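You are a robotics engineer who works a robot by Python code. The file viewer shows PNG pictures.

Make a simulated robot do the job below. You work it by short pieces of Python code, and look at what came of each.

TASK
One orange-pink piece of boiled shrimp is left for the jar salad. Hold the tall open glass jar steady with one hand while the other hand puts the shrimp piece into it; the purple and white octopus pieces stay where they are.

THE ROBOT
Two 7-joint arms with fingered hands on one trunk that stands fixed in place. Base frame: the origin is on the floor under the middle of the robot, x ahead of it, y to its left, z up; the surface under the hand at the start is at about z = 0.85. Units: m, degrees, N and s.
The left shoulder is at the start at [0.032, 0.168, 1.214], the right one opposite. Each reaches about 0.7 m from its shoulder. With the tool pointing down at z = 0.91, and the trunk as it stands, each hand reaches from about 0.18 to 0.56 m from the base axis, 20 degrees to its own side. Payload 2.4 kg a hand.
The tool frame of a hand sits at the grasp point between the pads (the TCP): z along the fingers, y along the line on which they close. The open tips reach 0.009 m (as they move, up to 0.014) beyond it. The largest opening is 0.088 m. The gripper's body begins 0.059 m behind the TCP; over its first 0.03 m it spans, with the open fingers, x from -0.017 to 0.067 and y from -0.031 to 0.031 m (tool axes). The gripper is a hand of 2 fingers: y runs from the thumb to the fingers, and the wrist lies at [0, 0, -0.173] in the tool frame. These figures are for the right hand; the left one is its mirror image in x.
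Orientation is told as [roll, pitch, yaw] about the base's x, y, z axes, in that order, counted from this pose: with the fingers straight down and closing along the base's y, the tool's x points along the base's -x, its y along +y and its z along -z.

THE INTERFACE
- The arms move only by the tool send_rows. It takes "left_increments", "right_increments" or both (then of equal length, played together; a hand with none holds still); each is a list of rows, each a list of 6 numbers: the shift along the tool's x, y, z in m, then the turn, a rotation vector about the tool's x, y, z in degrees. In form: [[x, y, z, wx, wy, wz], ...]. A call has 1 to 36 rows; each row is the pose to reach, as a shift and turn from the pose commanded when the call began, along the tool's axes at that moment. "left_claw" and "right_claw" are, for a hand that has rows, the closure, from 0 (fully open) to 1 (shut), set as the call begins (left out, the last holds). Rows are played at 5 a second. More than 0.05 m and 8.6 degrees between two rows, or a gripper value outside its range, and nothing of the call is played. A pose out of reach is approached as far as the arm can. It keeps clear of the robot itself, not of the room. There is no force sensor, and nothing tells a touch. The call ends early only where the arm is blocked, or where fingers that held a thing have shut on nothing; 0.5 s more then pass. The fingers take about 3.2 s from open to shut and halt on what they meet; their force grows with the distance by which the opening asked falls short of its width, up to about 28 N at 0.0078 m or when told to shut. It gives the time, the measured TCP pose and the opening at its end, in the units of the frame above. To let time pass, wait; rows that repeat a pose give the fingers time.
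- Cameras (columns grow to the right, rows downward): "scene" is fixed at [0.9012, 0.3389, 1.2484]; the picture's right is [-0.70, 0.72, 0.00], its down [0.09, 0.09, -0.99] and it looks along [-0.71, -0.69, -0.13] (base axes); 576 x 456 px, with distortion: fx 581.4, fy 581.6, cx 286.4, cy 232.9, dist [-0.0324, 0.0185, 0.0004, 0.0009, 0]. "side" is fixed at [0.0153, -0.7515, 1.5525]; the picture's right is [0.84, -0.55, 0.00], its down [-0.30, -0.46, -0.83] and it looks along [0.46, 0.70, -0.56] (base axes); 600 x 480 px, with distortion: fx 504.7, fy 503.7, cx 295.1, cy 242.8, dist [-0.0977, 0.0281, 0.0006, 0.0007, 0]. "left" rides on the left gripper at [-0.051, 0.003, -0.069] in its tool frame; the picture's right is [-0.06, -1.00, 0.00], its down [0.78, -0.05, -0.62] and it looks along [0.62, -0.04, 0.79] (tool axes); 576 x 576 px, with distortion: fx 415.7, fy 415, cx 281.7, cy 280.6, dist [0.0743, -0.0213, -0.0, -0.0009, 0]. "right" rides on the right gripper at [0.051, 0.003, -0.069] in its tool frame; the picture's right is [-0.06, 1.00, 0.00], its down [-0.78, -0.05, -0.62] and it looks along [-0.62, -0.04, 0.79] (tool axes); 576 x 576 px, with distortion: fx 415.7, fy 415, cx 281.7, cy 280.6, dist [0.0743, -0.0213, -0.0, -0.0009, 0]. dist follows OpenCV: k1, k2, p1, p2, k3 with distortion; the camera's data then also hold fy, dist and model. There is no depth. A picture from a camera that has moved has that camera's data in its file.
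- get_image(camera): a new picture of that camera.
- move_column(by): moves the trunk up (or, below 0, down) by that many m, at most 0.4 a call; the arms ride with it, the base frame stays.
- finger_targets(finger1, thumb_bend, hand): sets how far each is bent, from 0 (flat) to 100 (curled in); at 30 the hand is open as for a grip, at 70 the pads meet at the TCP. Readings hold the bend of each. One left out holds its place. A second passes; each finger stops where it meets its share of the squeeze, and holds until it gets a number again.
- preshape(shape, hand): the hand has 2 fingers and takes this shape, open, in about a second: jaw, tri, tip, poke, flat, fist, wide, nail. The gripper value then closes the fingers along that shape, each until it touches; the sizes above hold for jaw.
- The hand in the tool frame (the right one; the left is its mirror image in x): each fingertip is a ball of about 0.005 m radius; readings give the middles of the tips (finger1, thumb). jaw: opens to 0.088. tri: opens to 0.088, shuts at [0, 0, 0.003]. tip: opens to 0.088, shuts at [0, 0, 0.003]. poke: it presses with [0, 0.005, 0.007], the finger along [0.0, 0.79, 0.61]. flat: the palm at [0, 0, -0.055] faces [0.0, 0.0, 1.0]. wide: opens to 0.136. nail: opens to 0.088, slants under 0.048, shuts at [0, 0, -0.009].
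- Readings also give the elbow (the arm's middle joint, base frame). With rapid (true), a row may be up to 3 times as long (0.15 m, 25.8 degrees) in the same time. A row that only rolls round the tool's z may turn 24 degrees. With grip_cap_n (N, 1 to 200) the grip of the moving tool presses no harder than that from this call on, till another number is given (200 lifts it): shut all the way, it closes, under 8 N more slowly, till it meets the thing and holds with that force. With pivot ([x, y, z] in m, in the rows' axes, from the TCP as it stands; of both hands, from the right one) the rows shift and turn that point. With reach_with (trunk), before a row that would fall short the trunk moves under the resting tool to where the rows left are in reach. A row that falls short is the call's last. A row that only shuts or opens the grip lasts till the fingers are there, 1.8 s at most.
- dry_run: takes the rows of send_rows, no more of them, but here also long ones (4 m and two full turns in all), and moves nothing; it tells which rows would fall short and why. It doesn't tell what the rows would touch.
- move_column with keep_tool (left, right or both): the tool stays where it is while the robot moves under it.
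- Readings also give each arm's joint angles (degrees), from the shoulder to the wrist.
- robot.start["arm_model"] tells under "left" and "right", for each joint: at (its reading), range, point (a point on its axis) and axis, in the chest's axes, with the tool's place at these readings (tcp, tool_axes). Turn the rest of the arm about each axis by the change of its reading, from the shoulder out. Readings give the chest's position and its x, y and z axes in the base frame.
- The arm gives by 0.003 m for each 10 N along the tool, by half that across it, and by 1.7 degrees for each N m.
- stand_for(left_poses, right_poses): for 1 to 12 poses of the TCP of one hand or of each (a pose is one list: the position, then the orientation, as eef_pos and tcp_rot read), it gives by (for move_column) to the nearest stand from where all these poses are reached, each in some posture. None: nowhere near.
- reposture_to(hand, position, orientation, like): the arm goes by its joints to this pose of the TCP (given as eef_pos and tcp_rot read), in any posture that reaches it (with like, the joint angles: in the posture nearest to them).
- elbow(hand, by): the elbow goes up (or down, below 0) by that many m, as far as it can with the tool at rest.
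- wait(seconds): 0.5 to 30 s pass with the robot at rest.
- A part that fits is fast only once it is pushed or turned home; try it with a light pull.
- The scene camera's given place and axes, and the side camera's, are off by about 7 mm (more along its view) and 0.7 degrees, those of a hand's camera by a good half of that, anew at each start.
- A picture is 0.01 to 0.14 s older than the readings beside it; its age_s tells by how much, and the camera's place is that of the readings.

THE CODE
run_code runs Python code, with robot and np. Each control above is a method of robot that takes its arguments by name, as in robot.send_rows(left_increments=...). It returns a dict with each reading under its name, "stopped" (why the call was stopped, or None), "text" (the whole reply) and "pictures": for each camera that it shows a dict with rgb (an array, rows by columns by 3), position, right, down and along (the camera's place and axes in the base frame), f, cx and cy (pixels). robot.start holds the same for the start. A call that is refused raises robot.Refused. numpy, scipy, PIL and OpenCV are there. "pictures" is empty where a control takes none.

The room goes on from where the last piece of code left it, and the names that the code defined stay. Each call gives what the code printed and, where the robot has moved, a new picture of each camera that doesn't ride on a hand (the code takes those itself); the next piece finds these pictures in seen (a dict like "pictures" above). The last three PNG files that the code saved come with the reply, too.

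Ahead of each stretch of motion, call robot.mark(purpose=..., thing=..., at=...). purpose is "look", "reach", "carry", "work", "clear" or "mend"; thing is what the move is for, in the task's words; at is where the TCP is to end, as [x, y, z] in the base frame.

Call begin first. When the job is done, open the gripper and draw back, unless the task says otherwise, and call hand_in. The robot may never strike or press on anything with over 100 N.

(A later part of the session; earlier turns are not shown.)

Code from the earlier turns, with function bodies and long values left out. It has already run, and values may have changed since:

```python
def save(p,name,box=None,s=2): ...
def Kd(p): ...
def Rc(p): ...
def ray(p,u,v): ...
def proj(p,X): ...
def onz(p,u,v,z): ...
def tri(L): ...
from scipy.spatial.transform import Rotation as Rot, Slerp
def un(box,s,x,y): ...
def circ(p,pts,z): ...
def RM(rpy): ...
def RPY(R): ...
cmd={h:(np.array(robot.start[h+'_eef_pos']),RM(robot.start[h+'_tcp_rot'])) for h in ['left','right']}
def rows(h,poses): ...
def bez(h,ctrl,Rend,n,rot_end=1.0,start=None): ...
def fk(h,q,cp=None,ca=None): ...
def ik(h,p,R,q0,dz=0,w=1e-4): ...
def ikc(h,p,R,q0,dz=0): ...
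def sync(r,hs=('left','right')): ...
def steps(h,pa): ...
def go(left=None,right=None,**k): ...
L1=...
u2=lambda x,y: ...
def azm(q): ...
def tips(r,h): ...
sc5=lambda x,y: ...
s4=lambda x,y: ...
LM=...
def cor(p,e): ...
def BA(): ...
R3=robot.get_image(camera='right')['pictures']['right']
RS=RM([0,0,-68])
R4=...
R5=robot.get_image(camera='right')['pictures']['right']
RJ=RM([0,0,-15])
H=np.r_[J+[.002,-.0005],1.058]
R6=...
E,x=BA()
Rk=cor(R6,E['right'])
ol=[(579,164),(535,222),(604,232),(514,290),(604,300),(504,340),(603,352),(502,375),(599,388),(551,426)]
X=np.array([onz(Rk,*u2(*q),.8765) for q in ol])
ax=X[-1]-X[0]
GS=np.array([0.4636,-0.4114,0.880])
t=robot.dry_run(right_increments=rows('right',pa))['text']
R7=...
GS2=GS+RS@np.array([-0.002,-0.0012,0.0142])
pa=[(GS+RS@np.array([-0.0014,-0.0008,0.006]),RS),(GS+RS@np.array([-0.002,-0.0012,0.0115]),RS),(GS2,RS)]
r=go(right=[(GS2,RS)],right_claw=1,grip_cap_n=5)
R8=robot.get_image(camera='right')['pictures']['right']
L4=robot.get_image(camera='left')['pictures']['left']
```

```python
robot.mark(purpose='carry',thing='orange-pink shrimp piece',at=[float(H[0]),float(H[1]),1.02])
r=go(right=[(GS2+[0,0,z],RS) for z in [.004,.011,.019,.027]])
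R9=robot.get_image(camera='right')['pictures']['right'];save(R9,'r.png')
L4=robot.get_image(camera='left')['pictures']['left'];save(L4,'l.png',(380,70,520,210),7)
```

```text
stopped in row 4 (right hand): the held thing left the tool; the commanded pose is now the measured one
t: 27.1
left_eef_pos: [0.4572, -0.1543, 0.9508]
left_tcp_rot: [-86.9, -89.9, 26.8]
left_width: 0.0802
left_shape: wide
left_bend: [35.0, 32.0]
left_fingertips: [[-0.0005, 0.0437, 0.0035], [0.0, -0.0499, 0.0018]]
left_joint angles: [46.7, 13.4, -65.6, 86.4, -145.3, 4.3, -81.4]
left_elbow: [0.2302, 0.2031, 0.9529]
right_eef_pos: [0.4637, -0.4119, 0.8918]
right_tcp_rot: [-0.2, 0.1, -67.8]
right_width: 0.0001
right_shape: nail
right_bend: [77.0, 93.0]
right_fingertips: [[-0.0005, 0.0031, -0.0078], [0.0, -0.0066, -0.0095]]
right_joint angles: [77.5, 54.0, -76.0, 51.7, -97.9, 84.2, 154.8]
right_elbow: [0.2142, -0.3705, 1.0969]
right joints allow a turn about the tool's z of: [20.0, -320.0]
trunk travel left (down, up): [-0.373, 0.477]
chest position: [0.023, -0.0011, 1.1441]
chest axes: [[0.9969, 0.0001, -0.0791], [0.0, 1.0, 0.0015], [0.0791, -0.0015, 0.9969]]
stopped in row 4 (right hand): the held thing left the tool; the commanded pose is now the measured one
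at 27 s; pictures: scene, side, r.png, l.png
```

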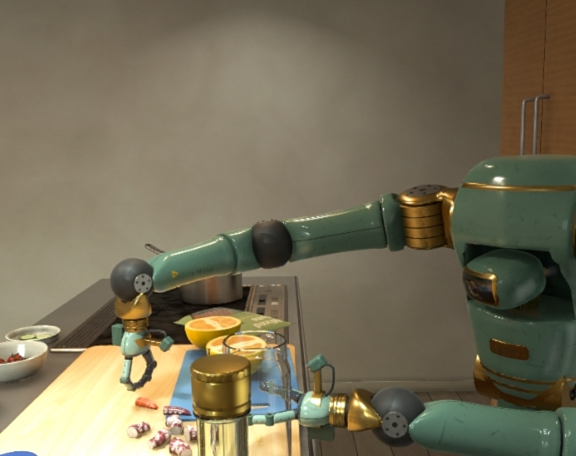

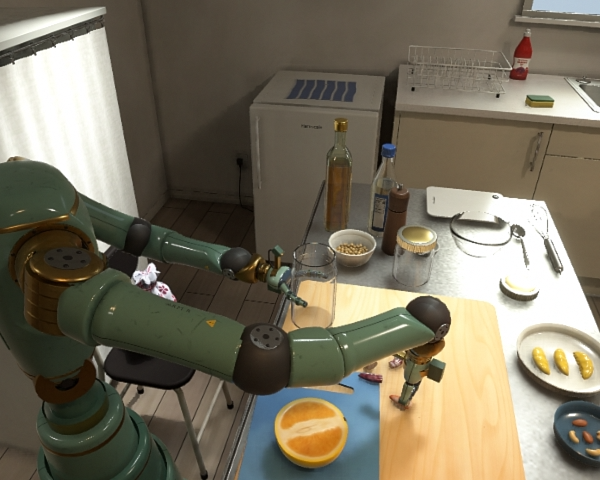

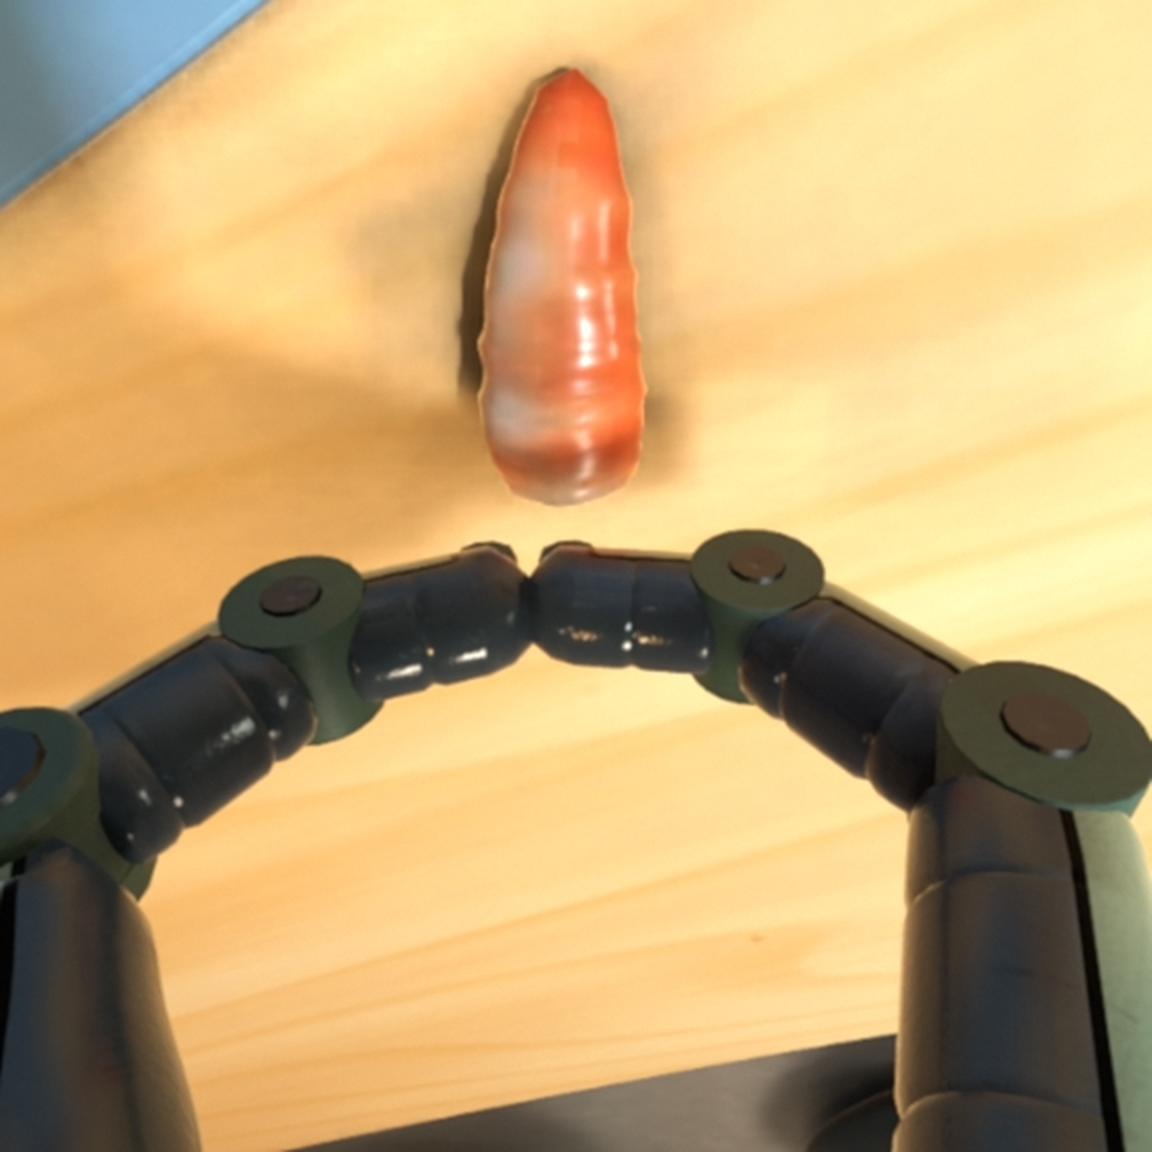

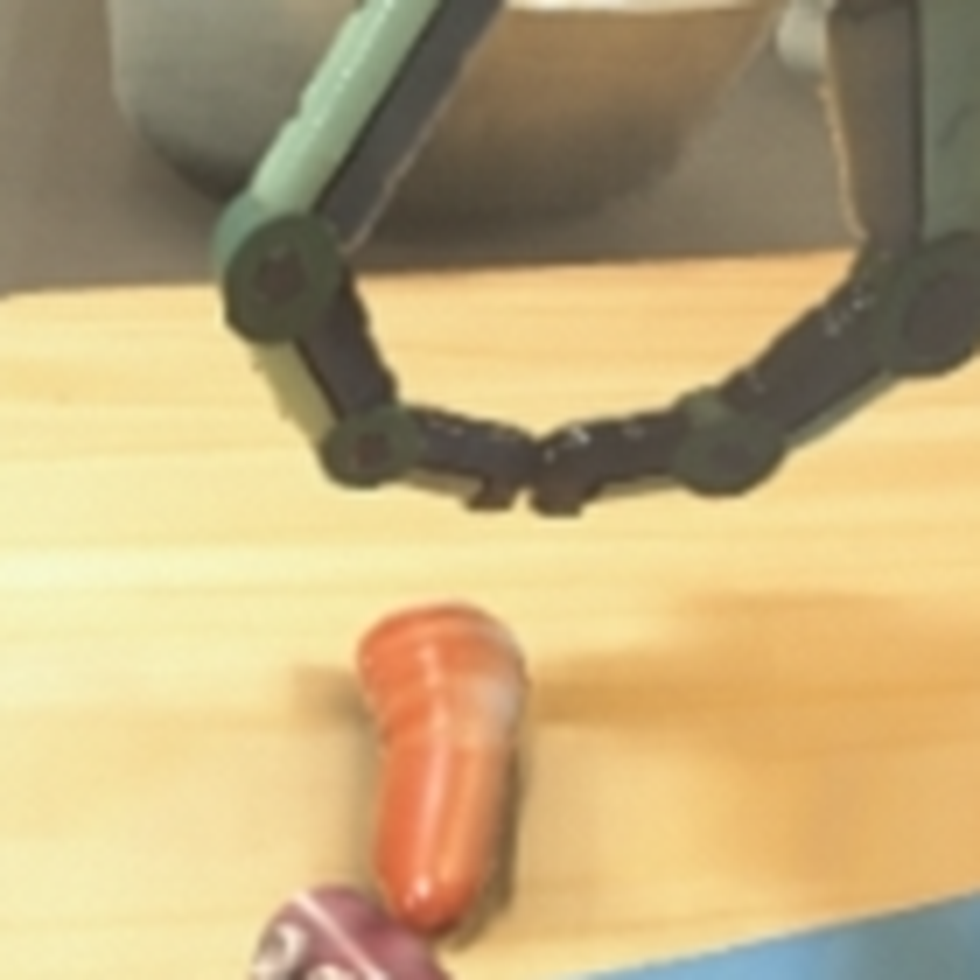

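```python
Rk=cor(R9,E['right'])
im=R9['rgb'].astype(int)
ol=[(574,68),(512,160),(623,160),(495,240),(632,240),(484,310),(637,310),(481,350),(641,350),(482,395),(646,392),(486,440),(642,440),(563,505)]
X=np.array([onz(Rk,*u2(*q),.876) for q in ol]);X[0]=onz(Rk,*u2(*ol[0]),.8727);print(X[0],X[-1])
for i in range(1,13,2): print((X[i]+X[i+1])/2,round(np.linalg.norm(X[i]-X[i+1]),4),round(np.linalg.norm((X[i]+X[i+1])/2-X[0]),4))
ax=X[-1]-X[0];print(np.linalg.norm(ax),np.degrees(np.arctan2(ax[1],ax[0])))
obs=[(R3,(710,712)),(R4,(767,996)),(R5,(769,1019)),(R6,(634,770)),(R7,(758,1004)),(R8,(784,1081)),(R9,(757,938))]
print(tri([(cor(p,E['right']),*u2(*q)) for p,q in obs]))
def avg(c,n=6):
    ps=[robot.get_image(camera=c)['pictures'][c] for _ in range(n)];p=dict(ps[0]);p['rgb']=np.mean([q['rgb'] for q in ps],0).astype(np.uint8);return p
C9=avg('scene',1);save(C9,'a.png',(115,365,175,420),16)
S9=avg('side',1);save(S9,'b.png',(375,375,430,425),16)
save(R8,'c.png',(140,220,400,400),4)
```

```text
[ 0.4538 -0.3786  0.8727] [ 0.4667 -0.4197  0.876 ]
[ 0.4554 -0.3848  0.876 ] 0.0098 0.0072
[ 0.4572 -0.3914  0.876 ] 0.0128 0.0136
[ 0.459  -0.3978  0.876 ] 0.0151 0.0201
[ 0.4604 -0.4017  0.876 ] 0.0163 0.0242
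[ 0.4622 -0.4062  0.876 ] 0.0174 0.029
[ 0.4641 -0.4115  0.876 ] 0.0172 0.0346
0.043203537085455365 -72.52580921162735
(array([ 0.5392, -0.5116,  0.8696]), [0.0007, 0.0007, 0.0006, 0.0011, 0.0016, 0.0004, 0.0004])
at 27 s; pictures: a.png, b.png, c.png
```

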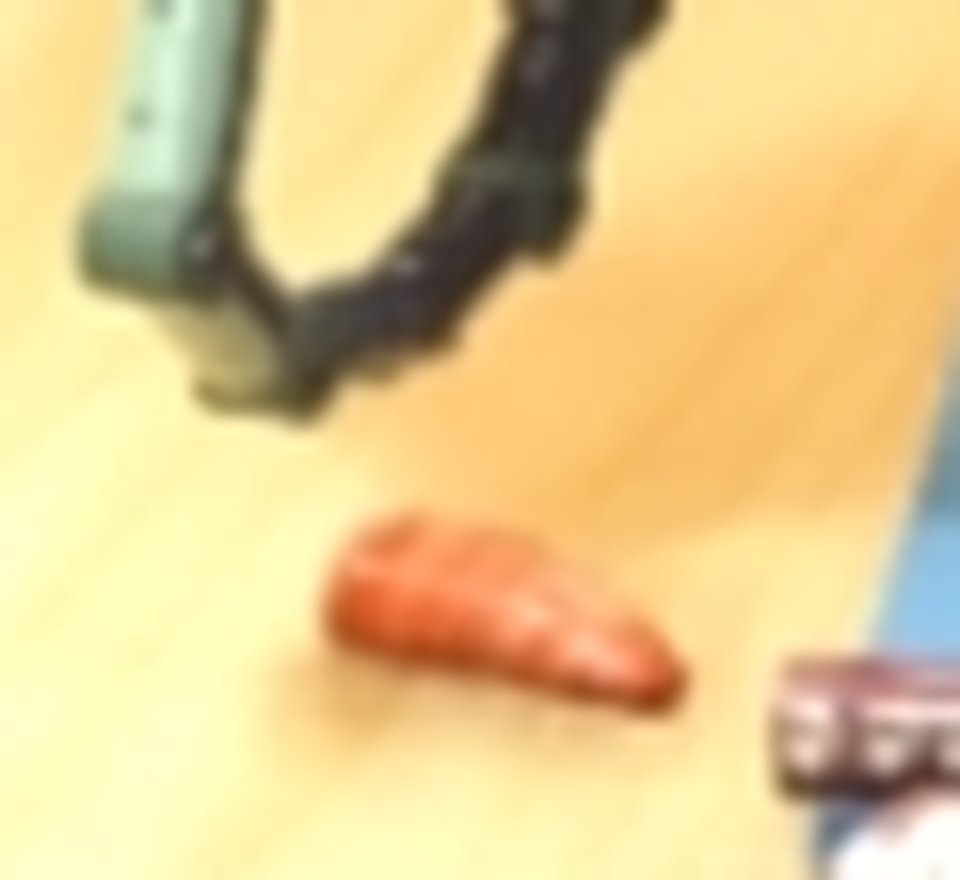

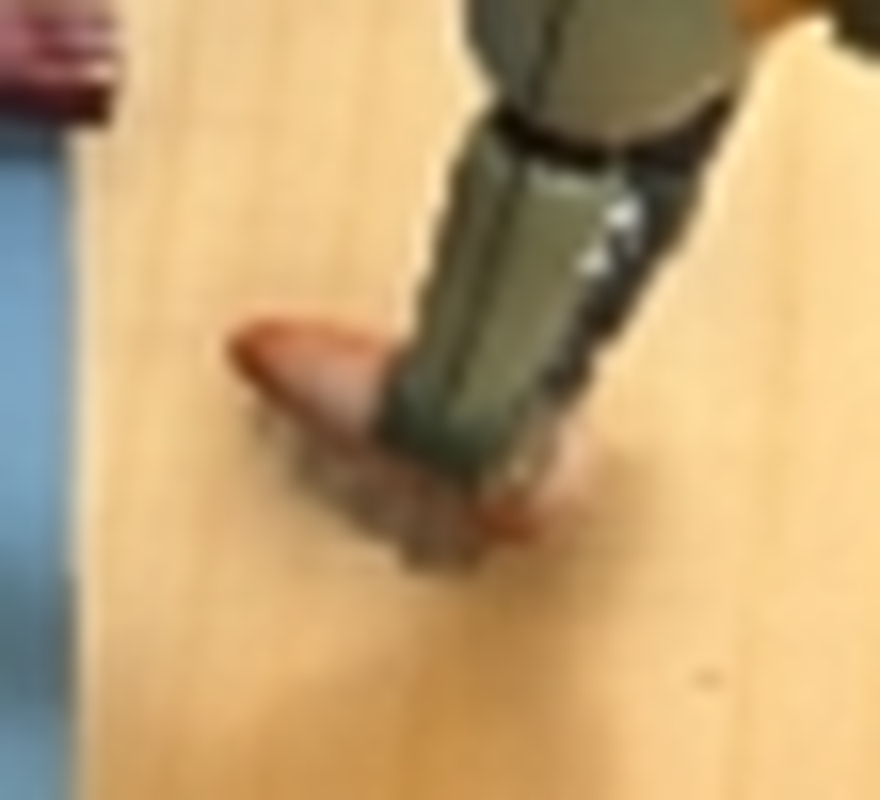

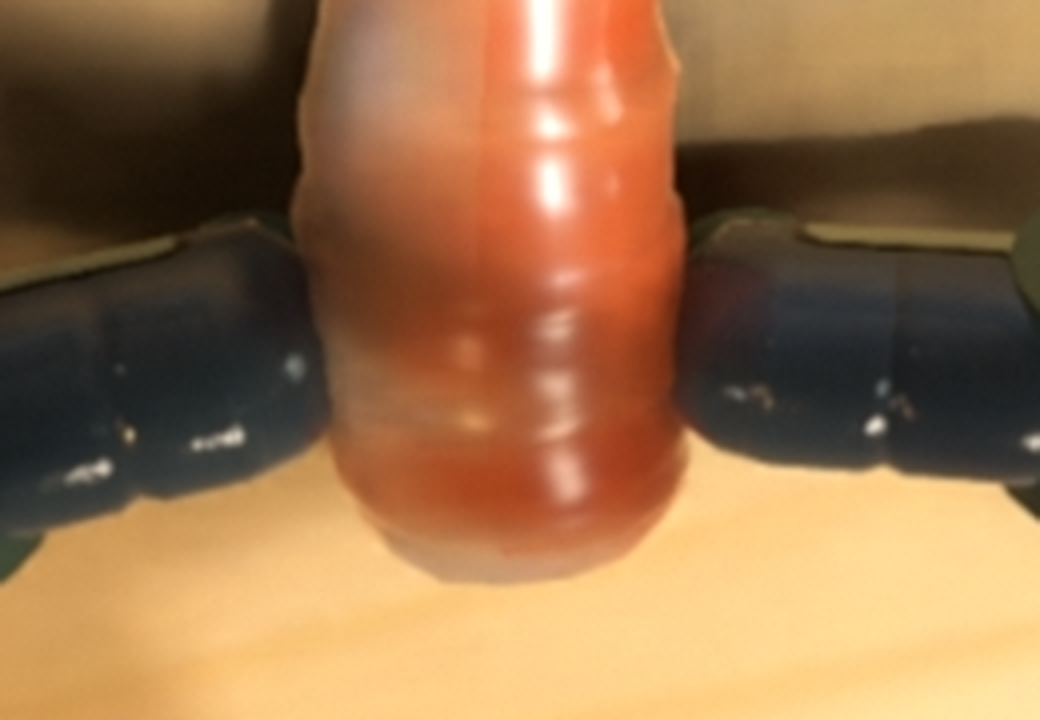

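```python
sync(r,['right']);RS=RM([0,0,-71.5]);GS=np.array([0.4619,-0.4053,0.8655])
robot.mark(purpose='mend',thing='orange-pink shrimp piece',at=GS.tolist())
p0,Q=cmd['right'];sl=Slerp([0,1],Rot.from_matrix([Q,RS]))
pa=[(np.r_[p0[:2]+(GS-p0)[:2]*a,p0[2]+(GS-p0)[2]*b],sl(a).as_matrix()) for a,b in [(.15,.02),(.35,.06),(.6,.12),(.8,.2),(.95,.32),(1,.5),(1,.72),(1,.9),(1,1)]]
r=go(right=pa,right_claw=0.70)
R10=robot.get_image(camera='right')['pictures']['right'];save(R10,'r.png')
L4=robot.get_image(camera='left')['pictures']['left'];save(L4,'l.png',(380,90,520,230),7)
save(robot.get_image(camera='scene')['pictures']['scene'],'a.png',(115,365,175,420),16)
print(tips(r,'right'))
```

```text
None
t: 29.4
left_eef_pos: [0.4571, -0.1543, 0.9508]
left_tcp_rot: [-87.4, -89.9, 27.2]
left_width: 0.0802
left_shape: wide
left_bend: [35.0, 32.0]
left_fingertips: [[-0.0005, 0.0437, 0.0035], [0.0, -0.0499, 0.0018]]
left_joint angles: [46.7, 13.4, -65.6, 86.4, -145.3, 4.3, -81.4]
left_elbow: [0.2302, 0.2031, 0.9529]
right_eef_pos: [0.4623, -0.4041, 0.8657]
right_tcp_rot: [-0.3, 0.0, -71.2]
right_width: 0.0245
right_shape: nail
right_bend: [63.0, 42.0]
right_fingertips: [[-0.0001, 0.0177, -0.0096], [0.0002, -0.0189, -0.0088]]
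right_joint angles: [74.2, 52.9, -76.1, 51.5, -98.0, 80.7, 159.1]
right_elbow: [0.2141, -0.3659, 1.0843]
right joints allow a turn about the tool's z of: [10.0, -330.0]
trunk travel left (down, up): [-0.373, 0.477]
chest position: [0.023, -0.001, 1.1442]
chest axes: [[0.9969, 0.0001, -0.0791], [0.0, 1.0, 0.0014], [0.0791, -0.0014, 0.9969]]
[array([ 0.4791, -0.3985,  0.8752]), array([ 0.4444, -0.41  ,  0.8746])]
at 29 s; pictures: scene, side, r.png, l.png, a.png
```

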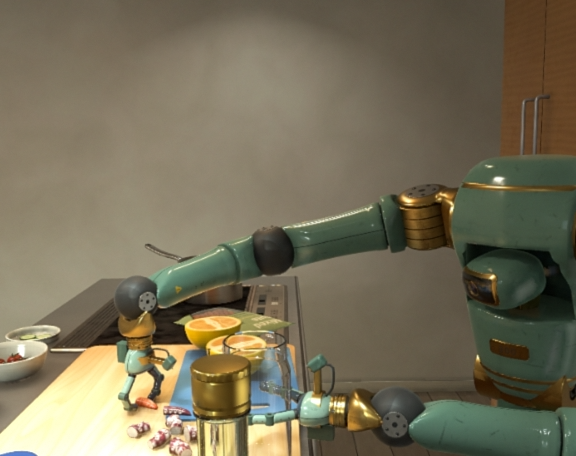

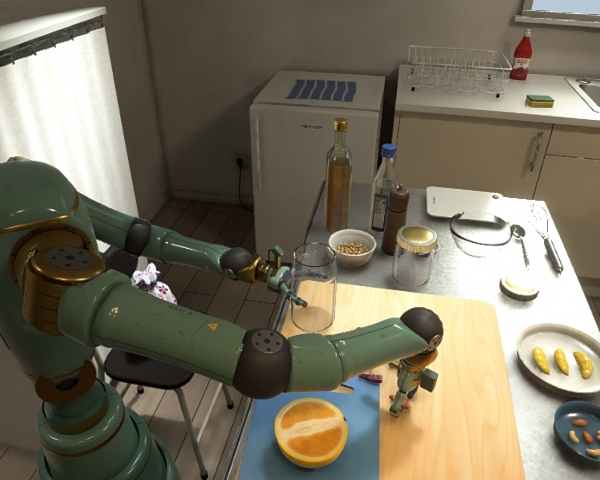

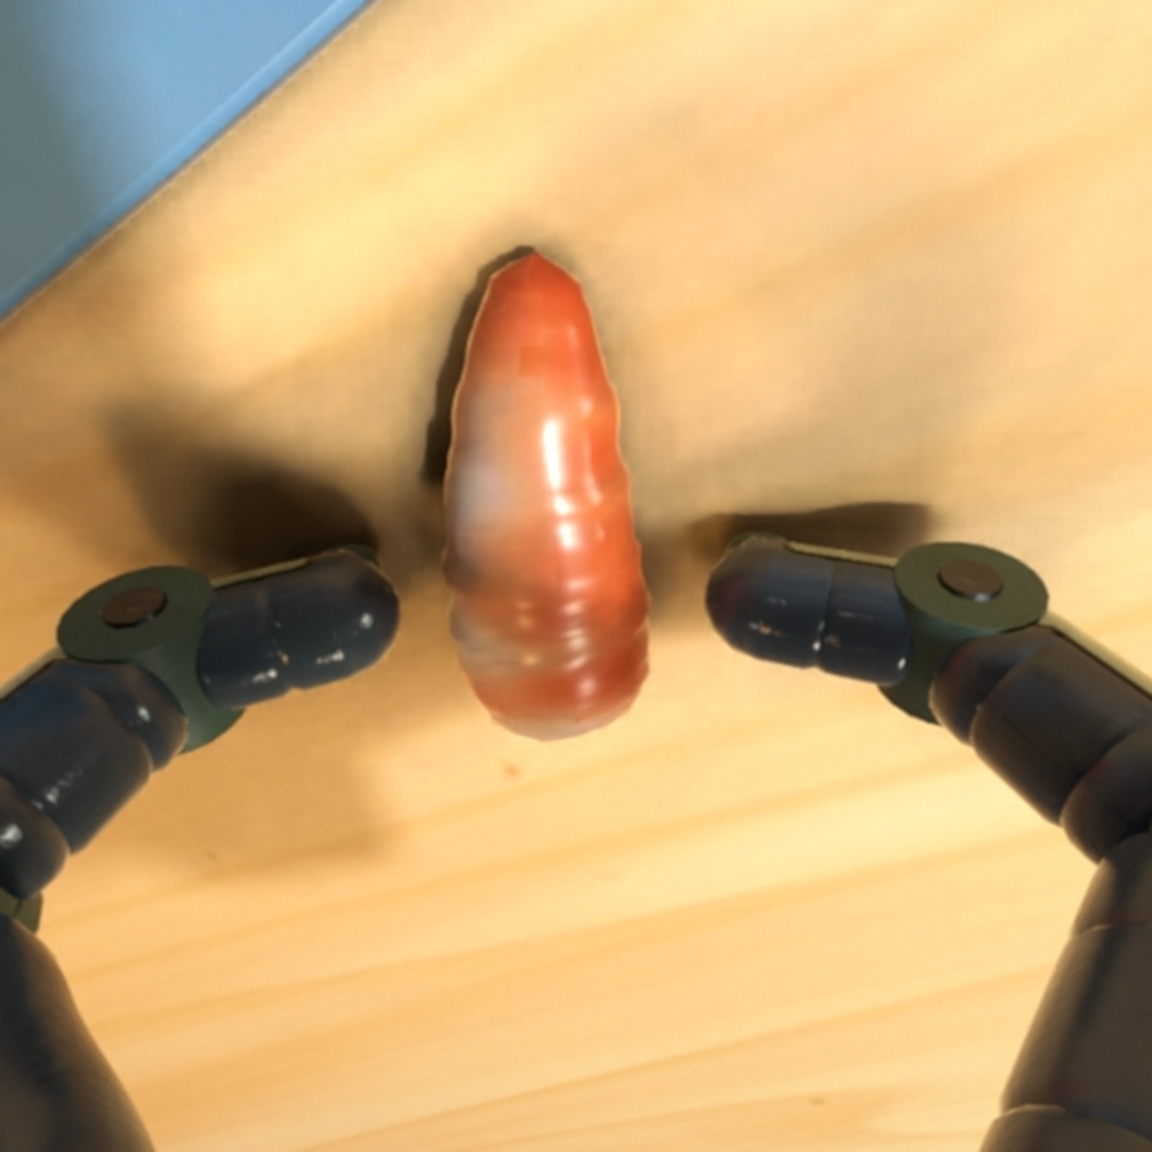

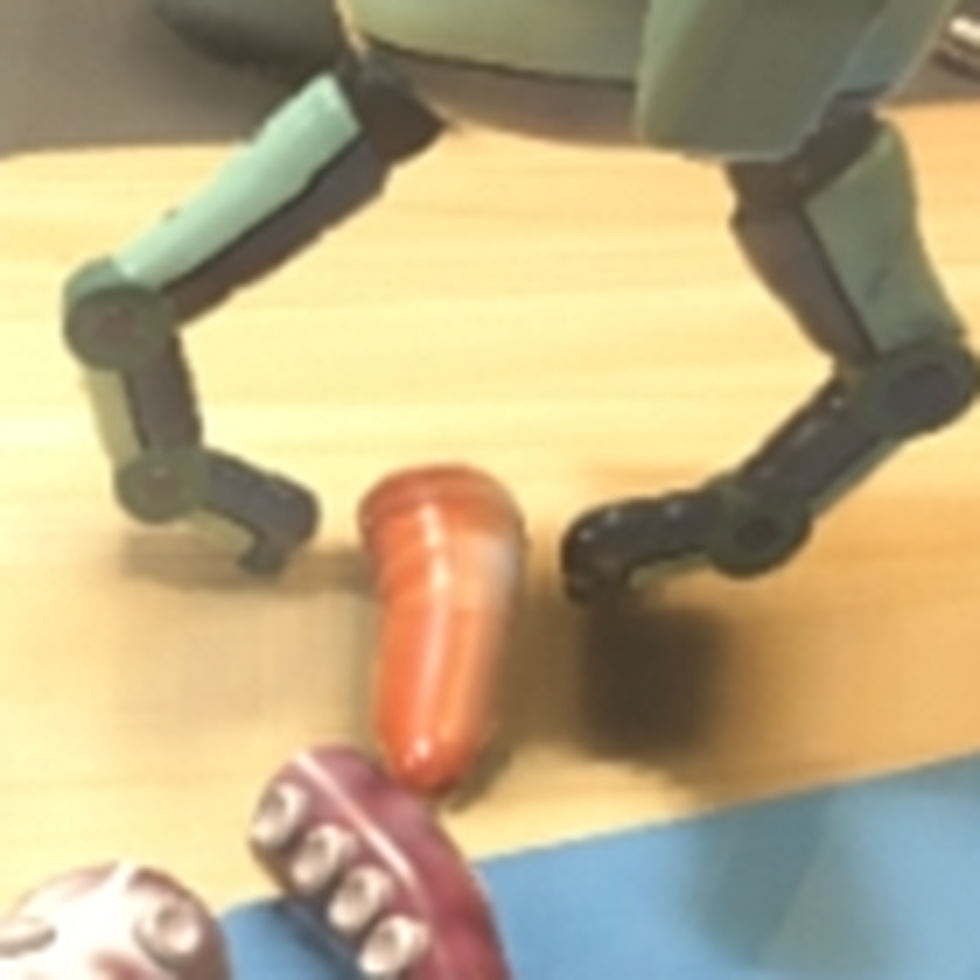

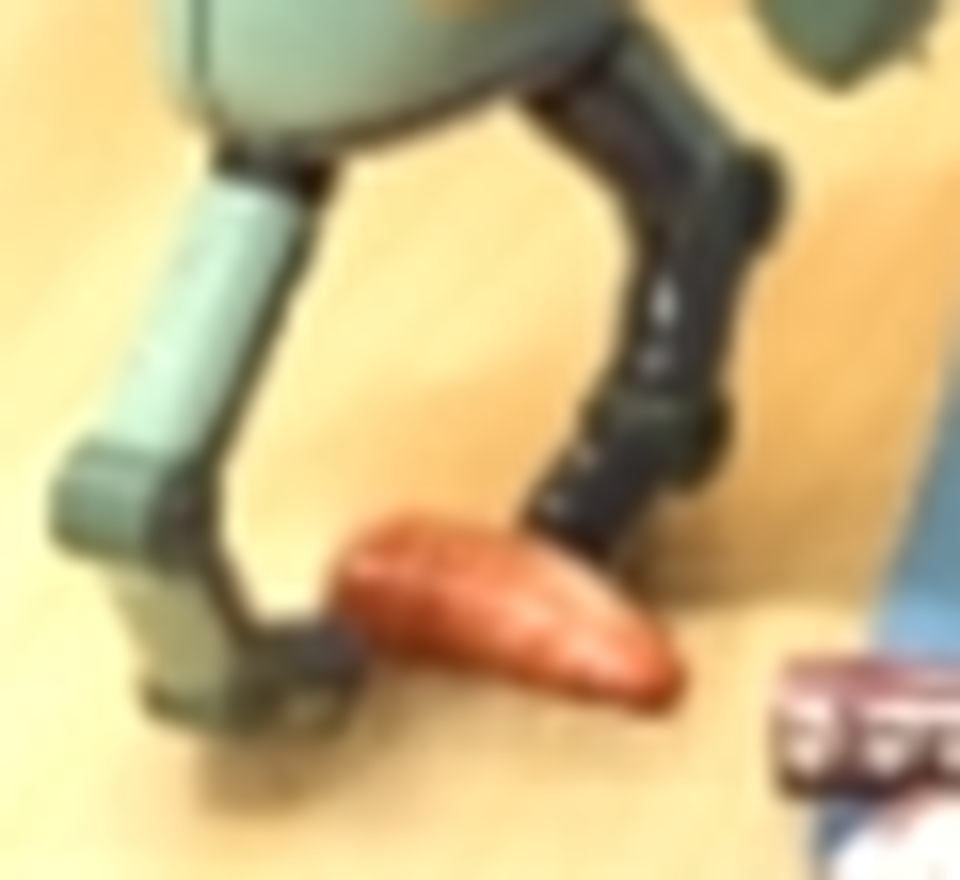

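```python
GS2=GS+RS@np.array([-0.0007,-0.0003,0.0008])
robot.mark(purpose='mend',thing='orange-pink shrimp piece',at=GS2.tolist())
r=go(right=[(GS2,RS)]*5,right_claw=1,grip_cap_n=1.5)
R11=robot.get_image(camera='right')['pictures']['right'];save(R11,'r.png')
L4=robot.get_image(camera='left')['pictures']['left'];save(L4,'l.png',(380,90,520,230),7)
save(robot.get_image(camera='scene')['pictures']['scene'],'a.png',(115,365,175,420),16)
print(tips(r,'right'))
```

```text
None
t: 30.6
left_eef_pos: [0.4571, -0.1543, 0.9508]
left_tcp_rot: [-87.4, -89.9, 27.2]
left_width: 0.0802
left_shape: wide
left_bend: [35.0, 32.0]
left_fingertips: [[-0.0005, 0.0437, 0.0035], [0.0, -0.0499, 0.0018]]
left_joint angles: [46.7, 13.4, -65.6, 86.4, -145.3, 4.3, -81.4]
left_elbow: [0.2302, 0.2031, 0.9529]
right_eef_pos: [0.461, -0.4058, 0.8666]
right_tcp_rot: [-0.3, 0.1, -71.4]
right_width: 0.0147
right_shape: nail
right_bend: [71.0, 48.0]
right_fingertips: [[-0.0002, 0.0108, -0.0092], [0.0001, -0.0139, -0.0087]]
right_joint angles: [74.1, 53.0, -76.1, 51.5, -98.0, 80.7, 159.0]
right_elbow: [0.2164, -0.3689, 1.0876]
right joints allow a turn about the tool's z of: [10.0, -330.0]
trunk travel left (down, up): [-0.373, 0.477]
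chest position: [0.023, -0.0011, 1.1441]
chest axes: [[0.9969, 0.0001, -0.0791], [0.0, 1.0, 0.0014], [0.0791, -0.0014, 0.9969]]
[array([ 0.4714, -0.4025,  0.8757]), array([ 0.4478, -0.4101,  0.8754])]
at 31 s; pictures: scene, side, r.png, l.png, a.png
```

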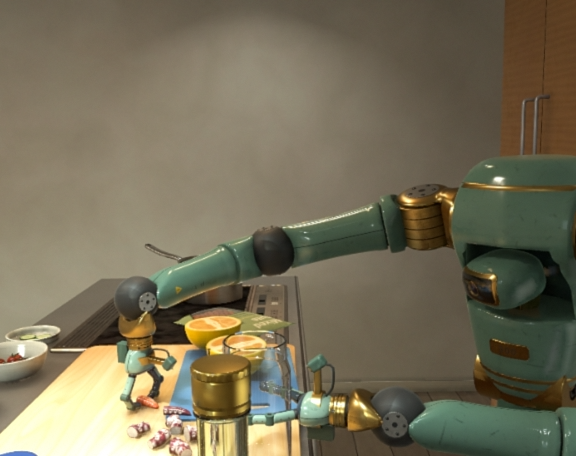

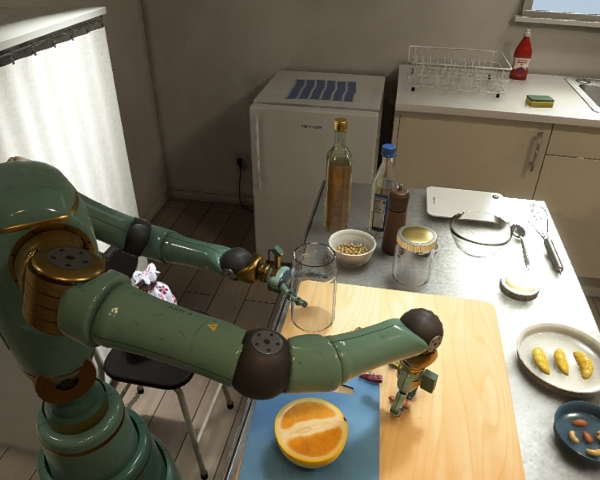

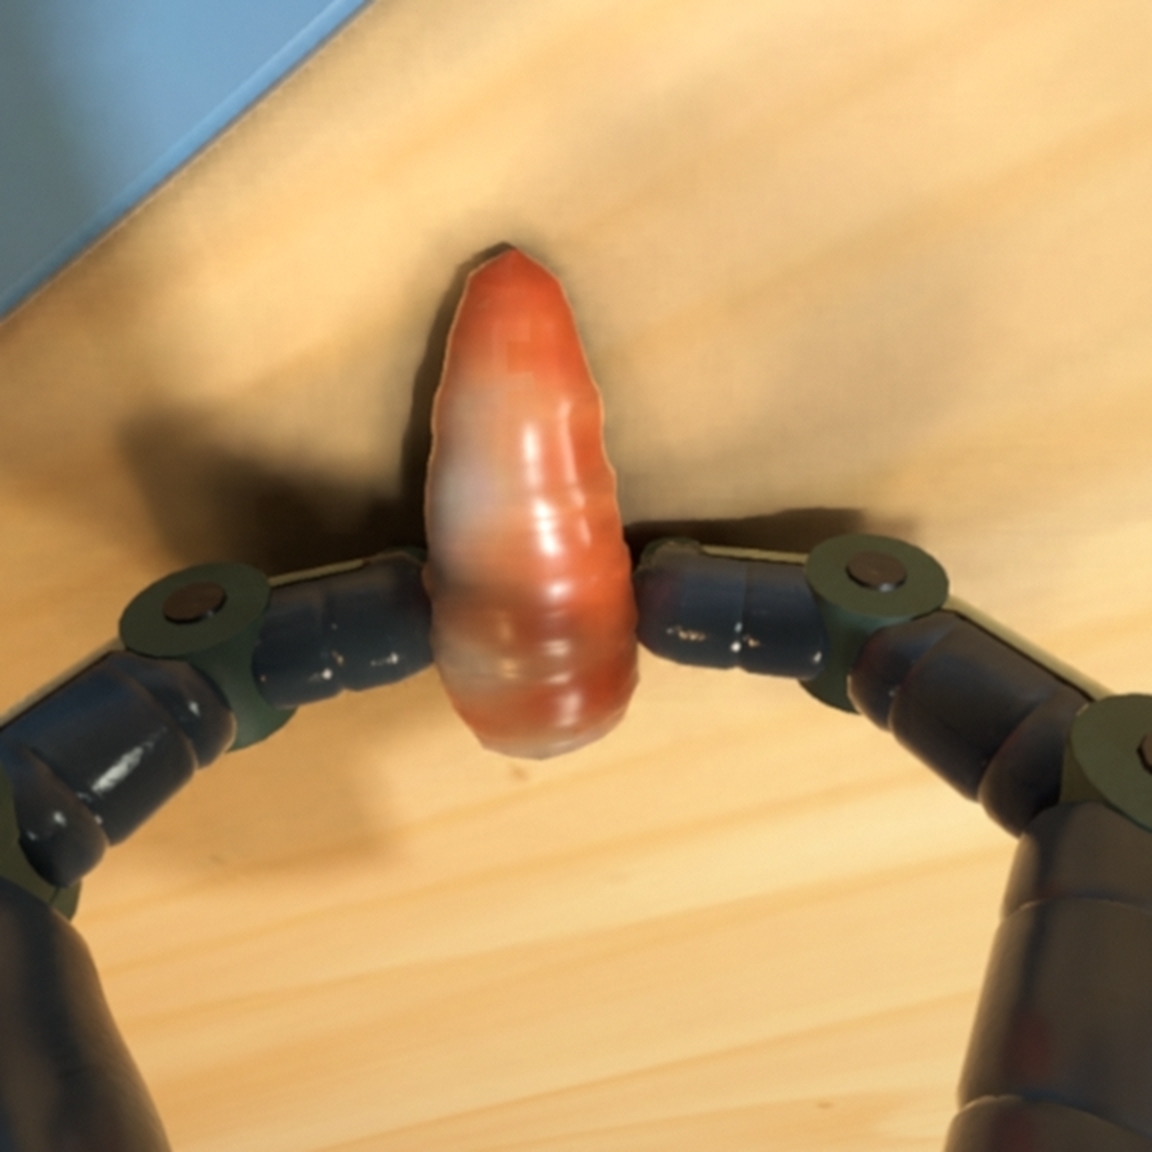

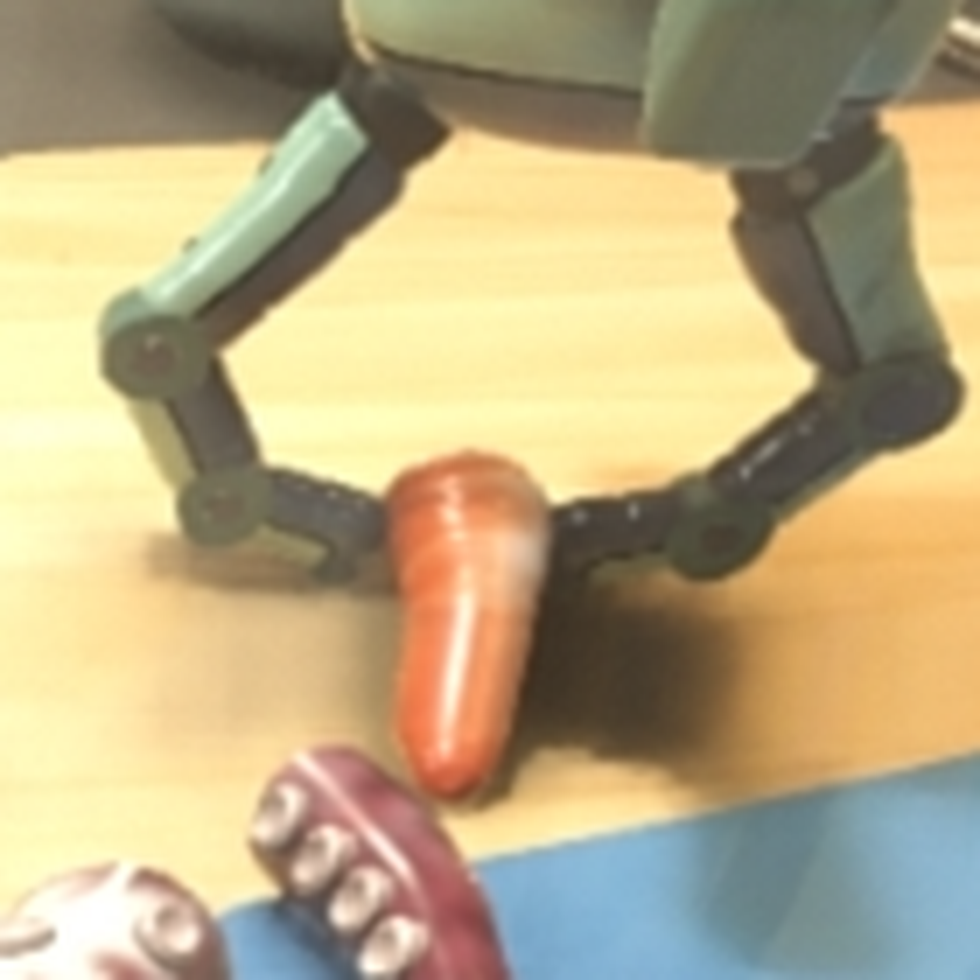

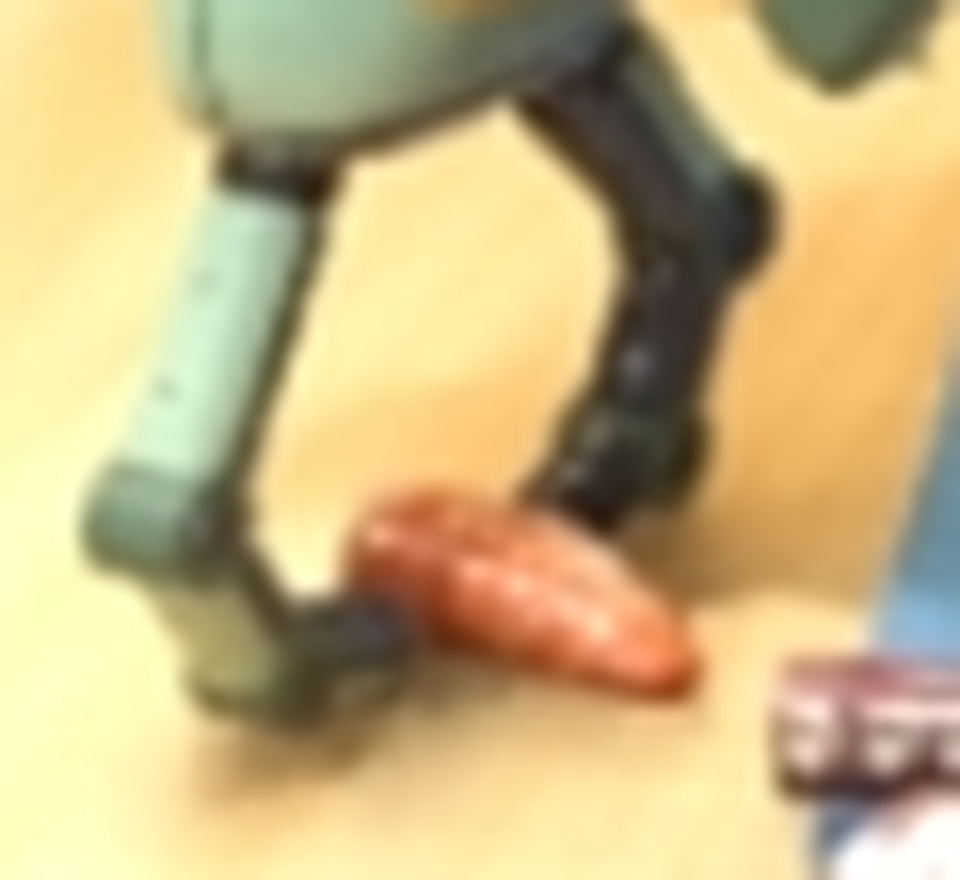

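```python
save(robot.get_image(camera='right')['pictures']['right'],'r0.png',(140,100,400,420),3)
robot.mark(purpose='carry',thing='orange-pink shrimp piece',at=[float(H[0]),float(H[1]),1.02])
r=go(right=[(GS2+[0,0,z],RS) for z in [.004,.011,.019,.027]])
R12=robot.get_image(camera='right')['pictures']['right'];save(R12,'r.png',(140,100,400,420),3)
L4=robot.get_image(camera='left')['pictures']['left'];save(L4,'l.png',(380,70,520,210),7)
```

```text
None
t: 31.7
left_eef_pos: [0.4571, -0.1543, 0.9508]
left_tcp_rot: [-89.1, -89.9, 29.1]
left_width: 0.0802
left_shape: wide
left_bend: [35.0, 32.0]
left_fingertips: [[-0.0005, 0.0437, 0.0035], [0.0, -0.0499, 0.0018]]
left_joint angles: [46.7, 13.4, -65.6, 86.4, -145.3, 4.3, -81.4]
left_elbow: [0.2302, 0.2031, 0.9529]
right_eef_pos: [0.4603, -0.4063, 0.8918]
right_tcp_rot: [-0.3, 0.1, -71.4]
right_width: 0.0144
right_shape: nail
right_bend: [71.0, 48.0]
right_fingertips: [[-0.0002, 0.0108, -0.0092], [0.0001, -0.0139, -0.0087]]
right_joint angles: [77.0, 54.8, -75.6, 54.7, -98.2, 84.4, 160.3]
right_elbow: [0.2115, -0.3702, 1.0981]
right joints allow a turn about the tool's z of: [10.0, -330.0]
trunk travel left (down, up): [-0.373, 0.477]
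chest position: [0.0229, -0.0011, 1.1442]
chest axes: [[0.9969, 0.0001, -0.079], [0.0, 1.0, 0.0015], [0.079, -0.0015, 0.9969]]
at 32 s; pictures: scene, side, r0.png, r.png, l.png
```

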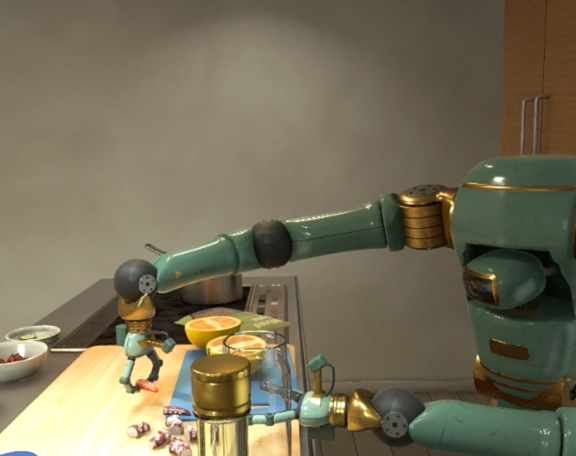

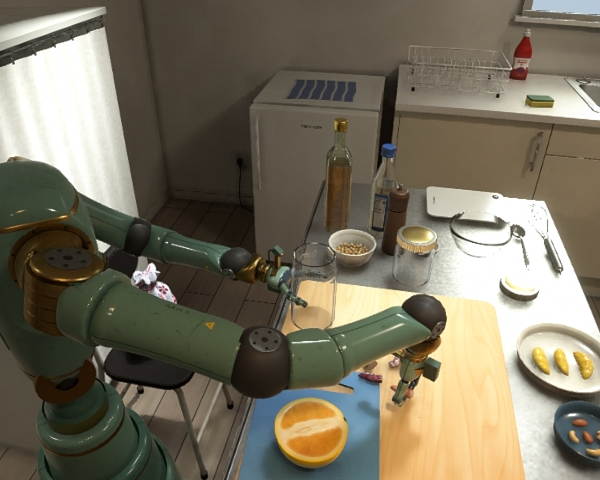

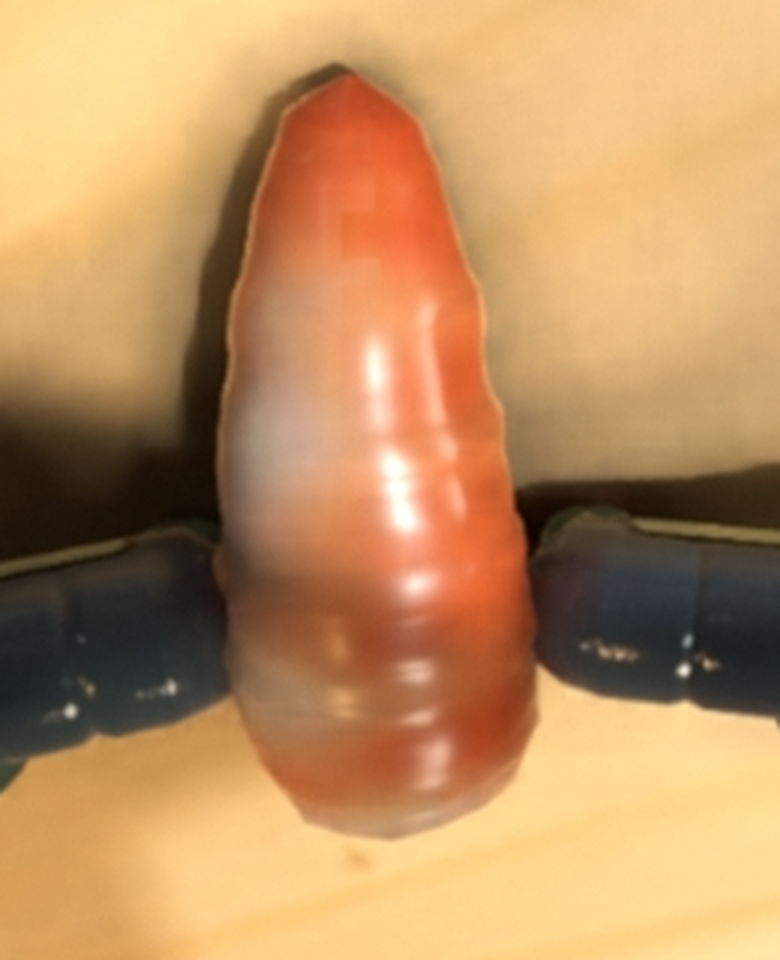

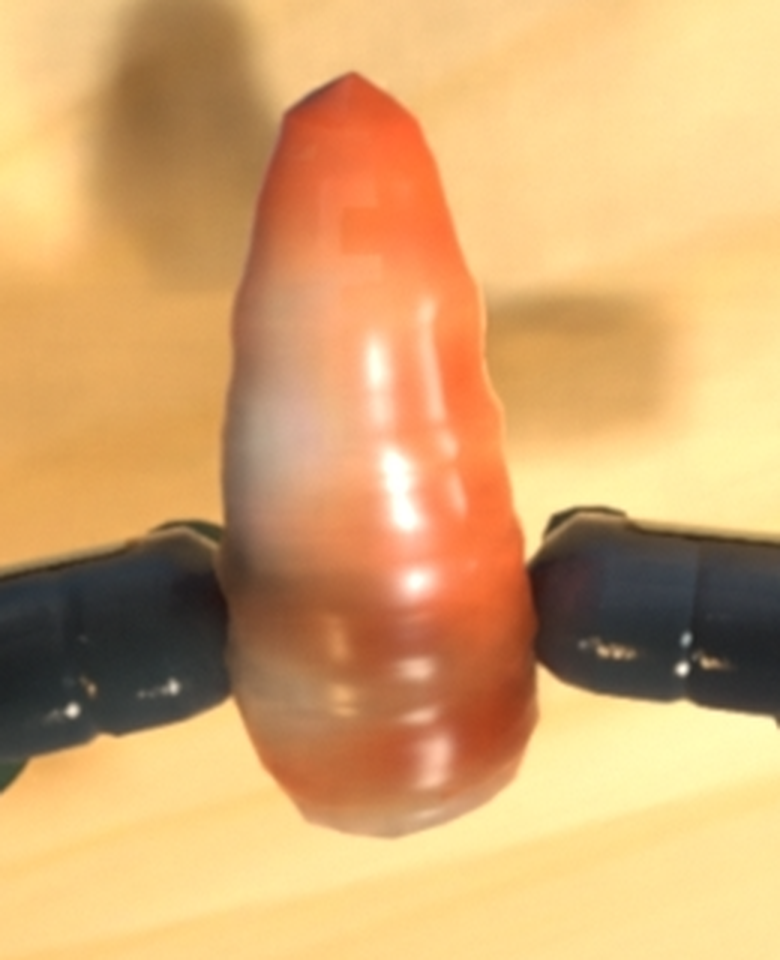

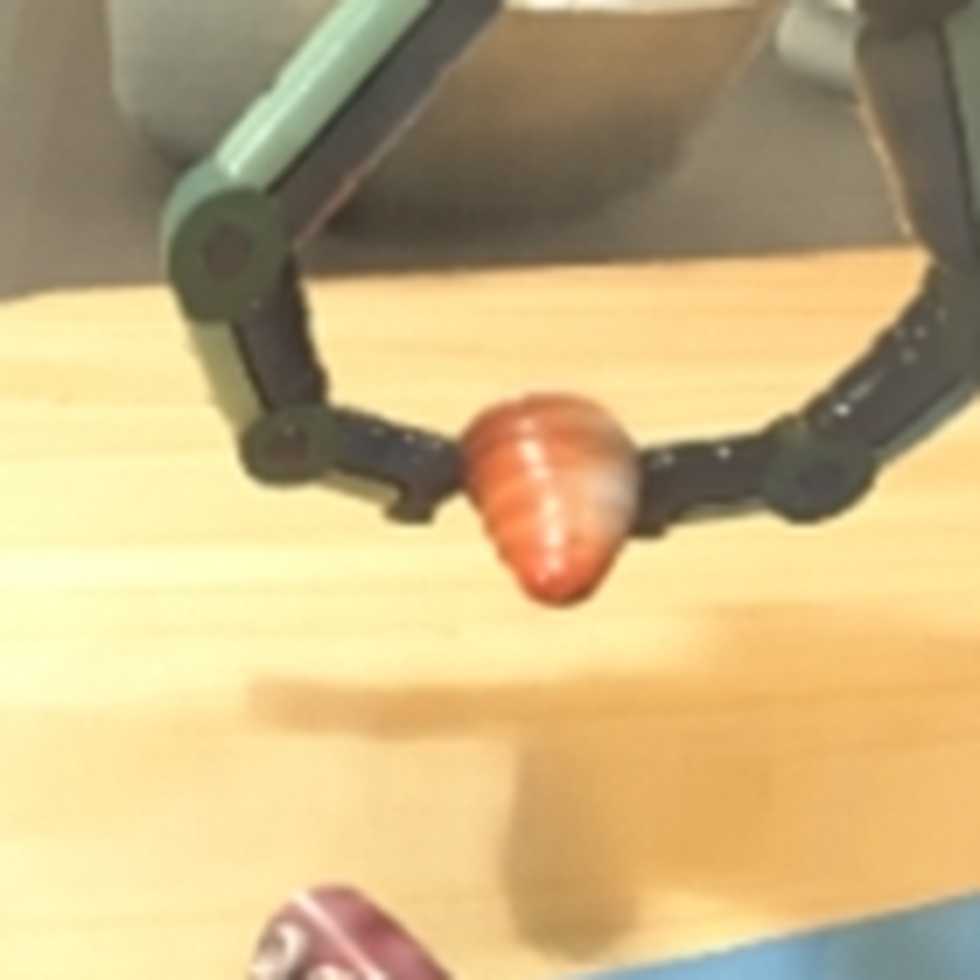

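```python
J=np.array([0.456,-0.1507])
H=np.r_[J,1.04]-RJ@np.array([0.006,-0.0015,0])
pa=bez('right',[cmd['right'][0]+[0,0,.13],np.array([.46,-.33,1.08]),np.r_[H[0],H[1]-.025,1.085],H],RJ,24)
print(np.array([p for p,_ in pa])[-12:],steps('right',pa))
t=robot.dry_run(right_increments=rows('right',pa+[(H-[0,0,.02],RJ)]))['text'];print(t)
if 'every row' in t:
    robot.mark(purpose='carry',thing='orange-pink shrimp piece',at=[float(H[0]),float(H[1]),1.026])
    r=go(right=pa);r_hov=r
    R13=robot.get_image(camera='right')['pictures']['right'];save(R13,'r.png')
    S6=robot.get_image(camera='side')['pictures']['side'];save(S6,'c.png',(260,180,380,345),6)
    C6=robot.get_image(camera='scene')['pictures']['scene'];save(C6,'a.png',(200,250,340,400),7)
```

```text
[[ 0.4613 -0.305   1.052 ]
 [ 0.4613 -0.2863  1.0583]
 [ 0.4614 -0.2676  1.0627]
 [ 0.4615 -0.2491  1.0654]
 [ 0.4616 -0.2312  1.0665]
 [ 0.4617 -0.2142  1.0661]
 [ 0.4618 -0.1985  1.0644]
 [ 0.4619 -0.1844  1.0613]
 [ 0.462  -0.1721  1.0571]
 [ 0.4621 -0.1622  1.0518]
 [ 0.4622 -0.1551  1.0458]
 [ 0.4622 -0.1508  1.04  ]] (np.float64(0.01982876999604478), np.float64(3.055512152777791))
every row is in reach
right fingertips at the last pose, as now bent (base frame): [[0.465, -0.141, 1.03], [0.459, -0.165, 1.03]]
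None
t: 37.0
left_eef_pos: [0.4571, -0.1542, 0.9508]
left_tcp_rot: [-91.5, -89.9, 31.5]
left_width: 0.0802
left_shape: wide
left_bend: [35.0, 32.0]
left_fingertips: [[-0.0006, 0.0426, 0.004], [0.0, -0.0499, 0.0018]]
left_joint angles: [46.4, 13.2, -65.6, 85.8, -142.5, 3.8, -84.4]
left_elbow: [0.2265, 0.2043, 0.9544]
right_eef_pos: [0.4626, -0.1511, 1.0412]
right_tcp_rot: [-0.1, 0.2, -15.2]
right_width: 0.0144
right_shape: nail
right_bend: [71.0, 48.0]
right_fingertips: [[-0.0002, 0.0108, -0.0092], [0.0001, -0.0139, -0.0087]]
right_joint angles: [97.2, 37.0, -79.9, 83.3, -89.1, 102.2, 151.7]
right_elbow: [0.2689, -0.3094, 1.1632]
right joints allow a turn about the tool's z of: [20.0, -320.0]
trunk travel left (down, up): [-0.373, 0.477]
chest position: [0.0239, -0.0014, 1.1469]
chest axes: [[0.997, 0.0001, -0.0778], [0.0, 1.0, 0.0008], [0.0778, -0.0008, 0.997]]
at 37 s; pictures: scene, side, r.png, c.png, a.png
```

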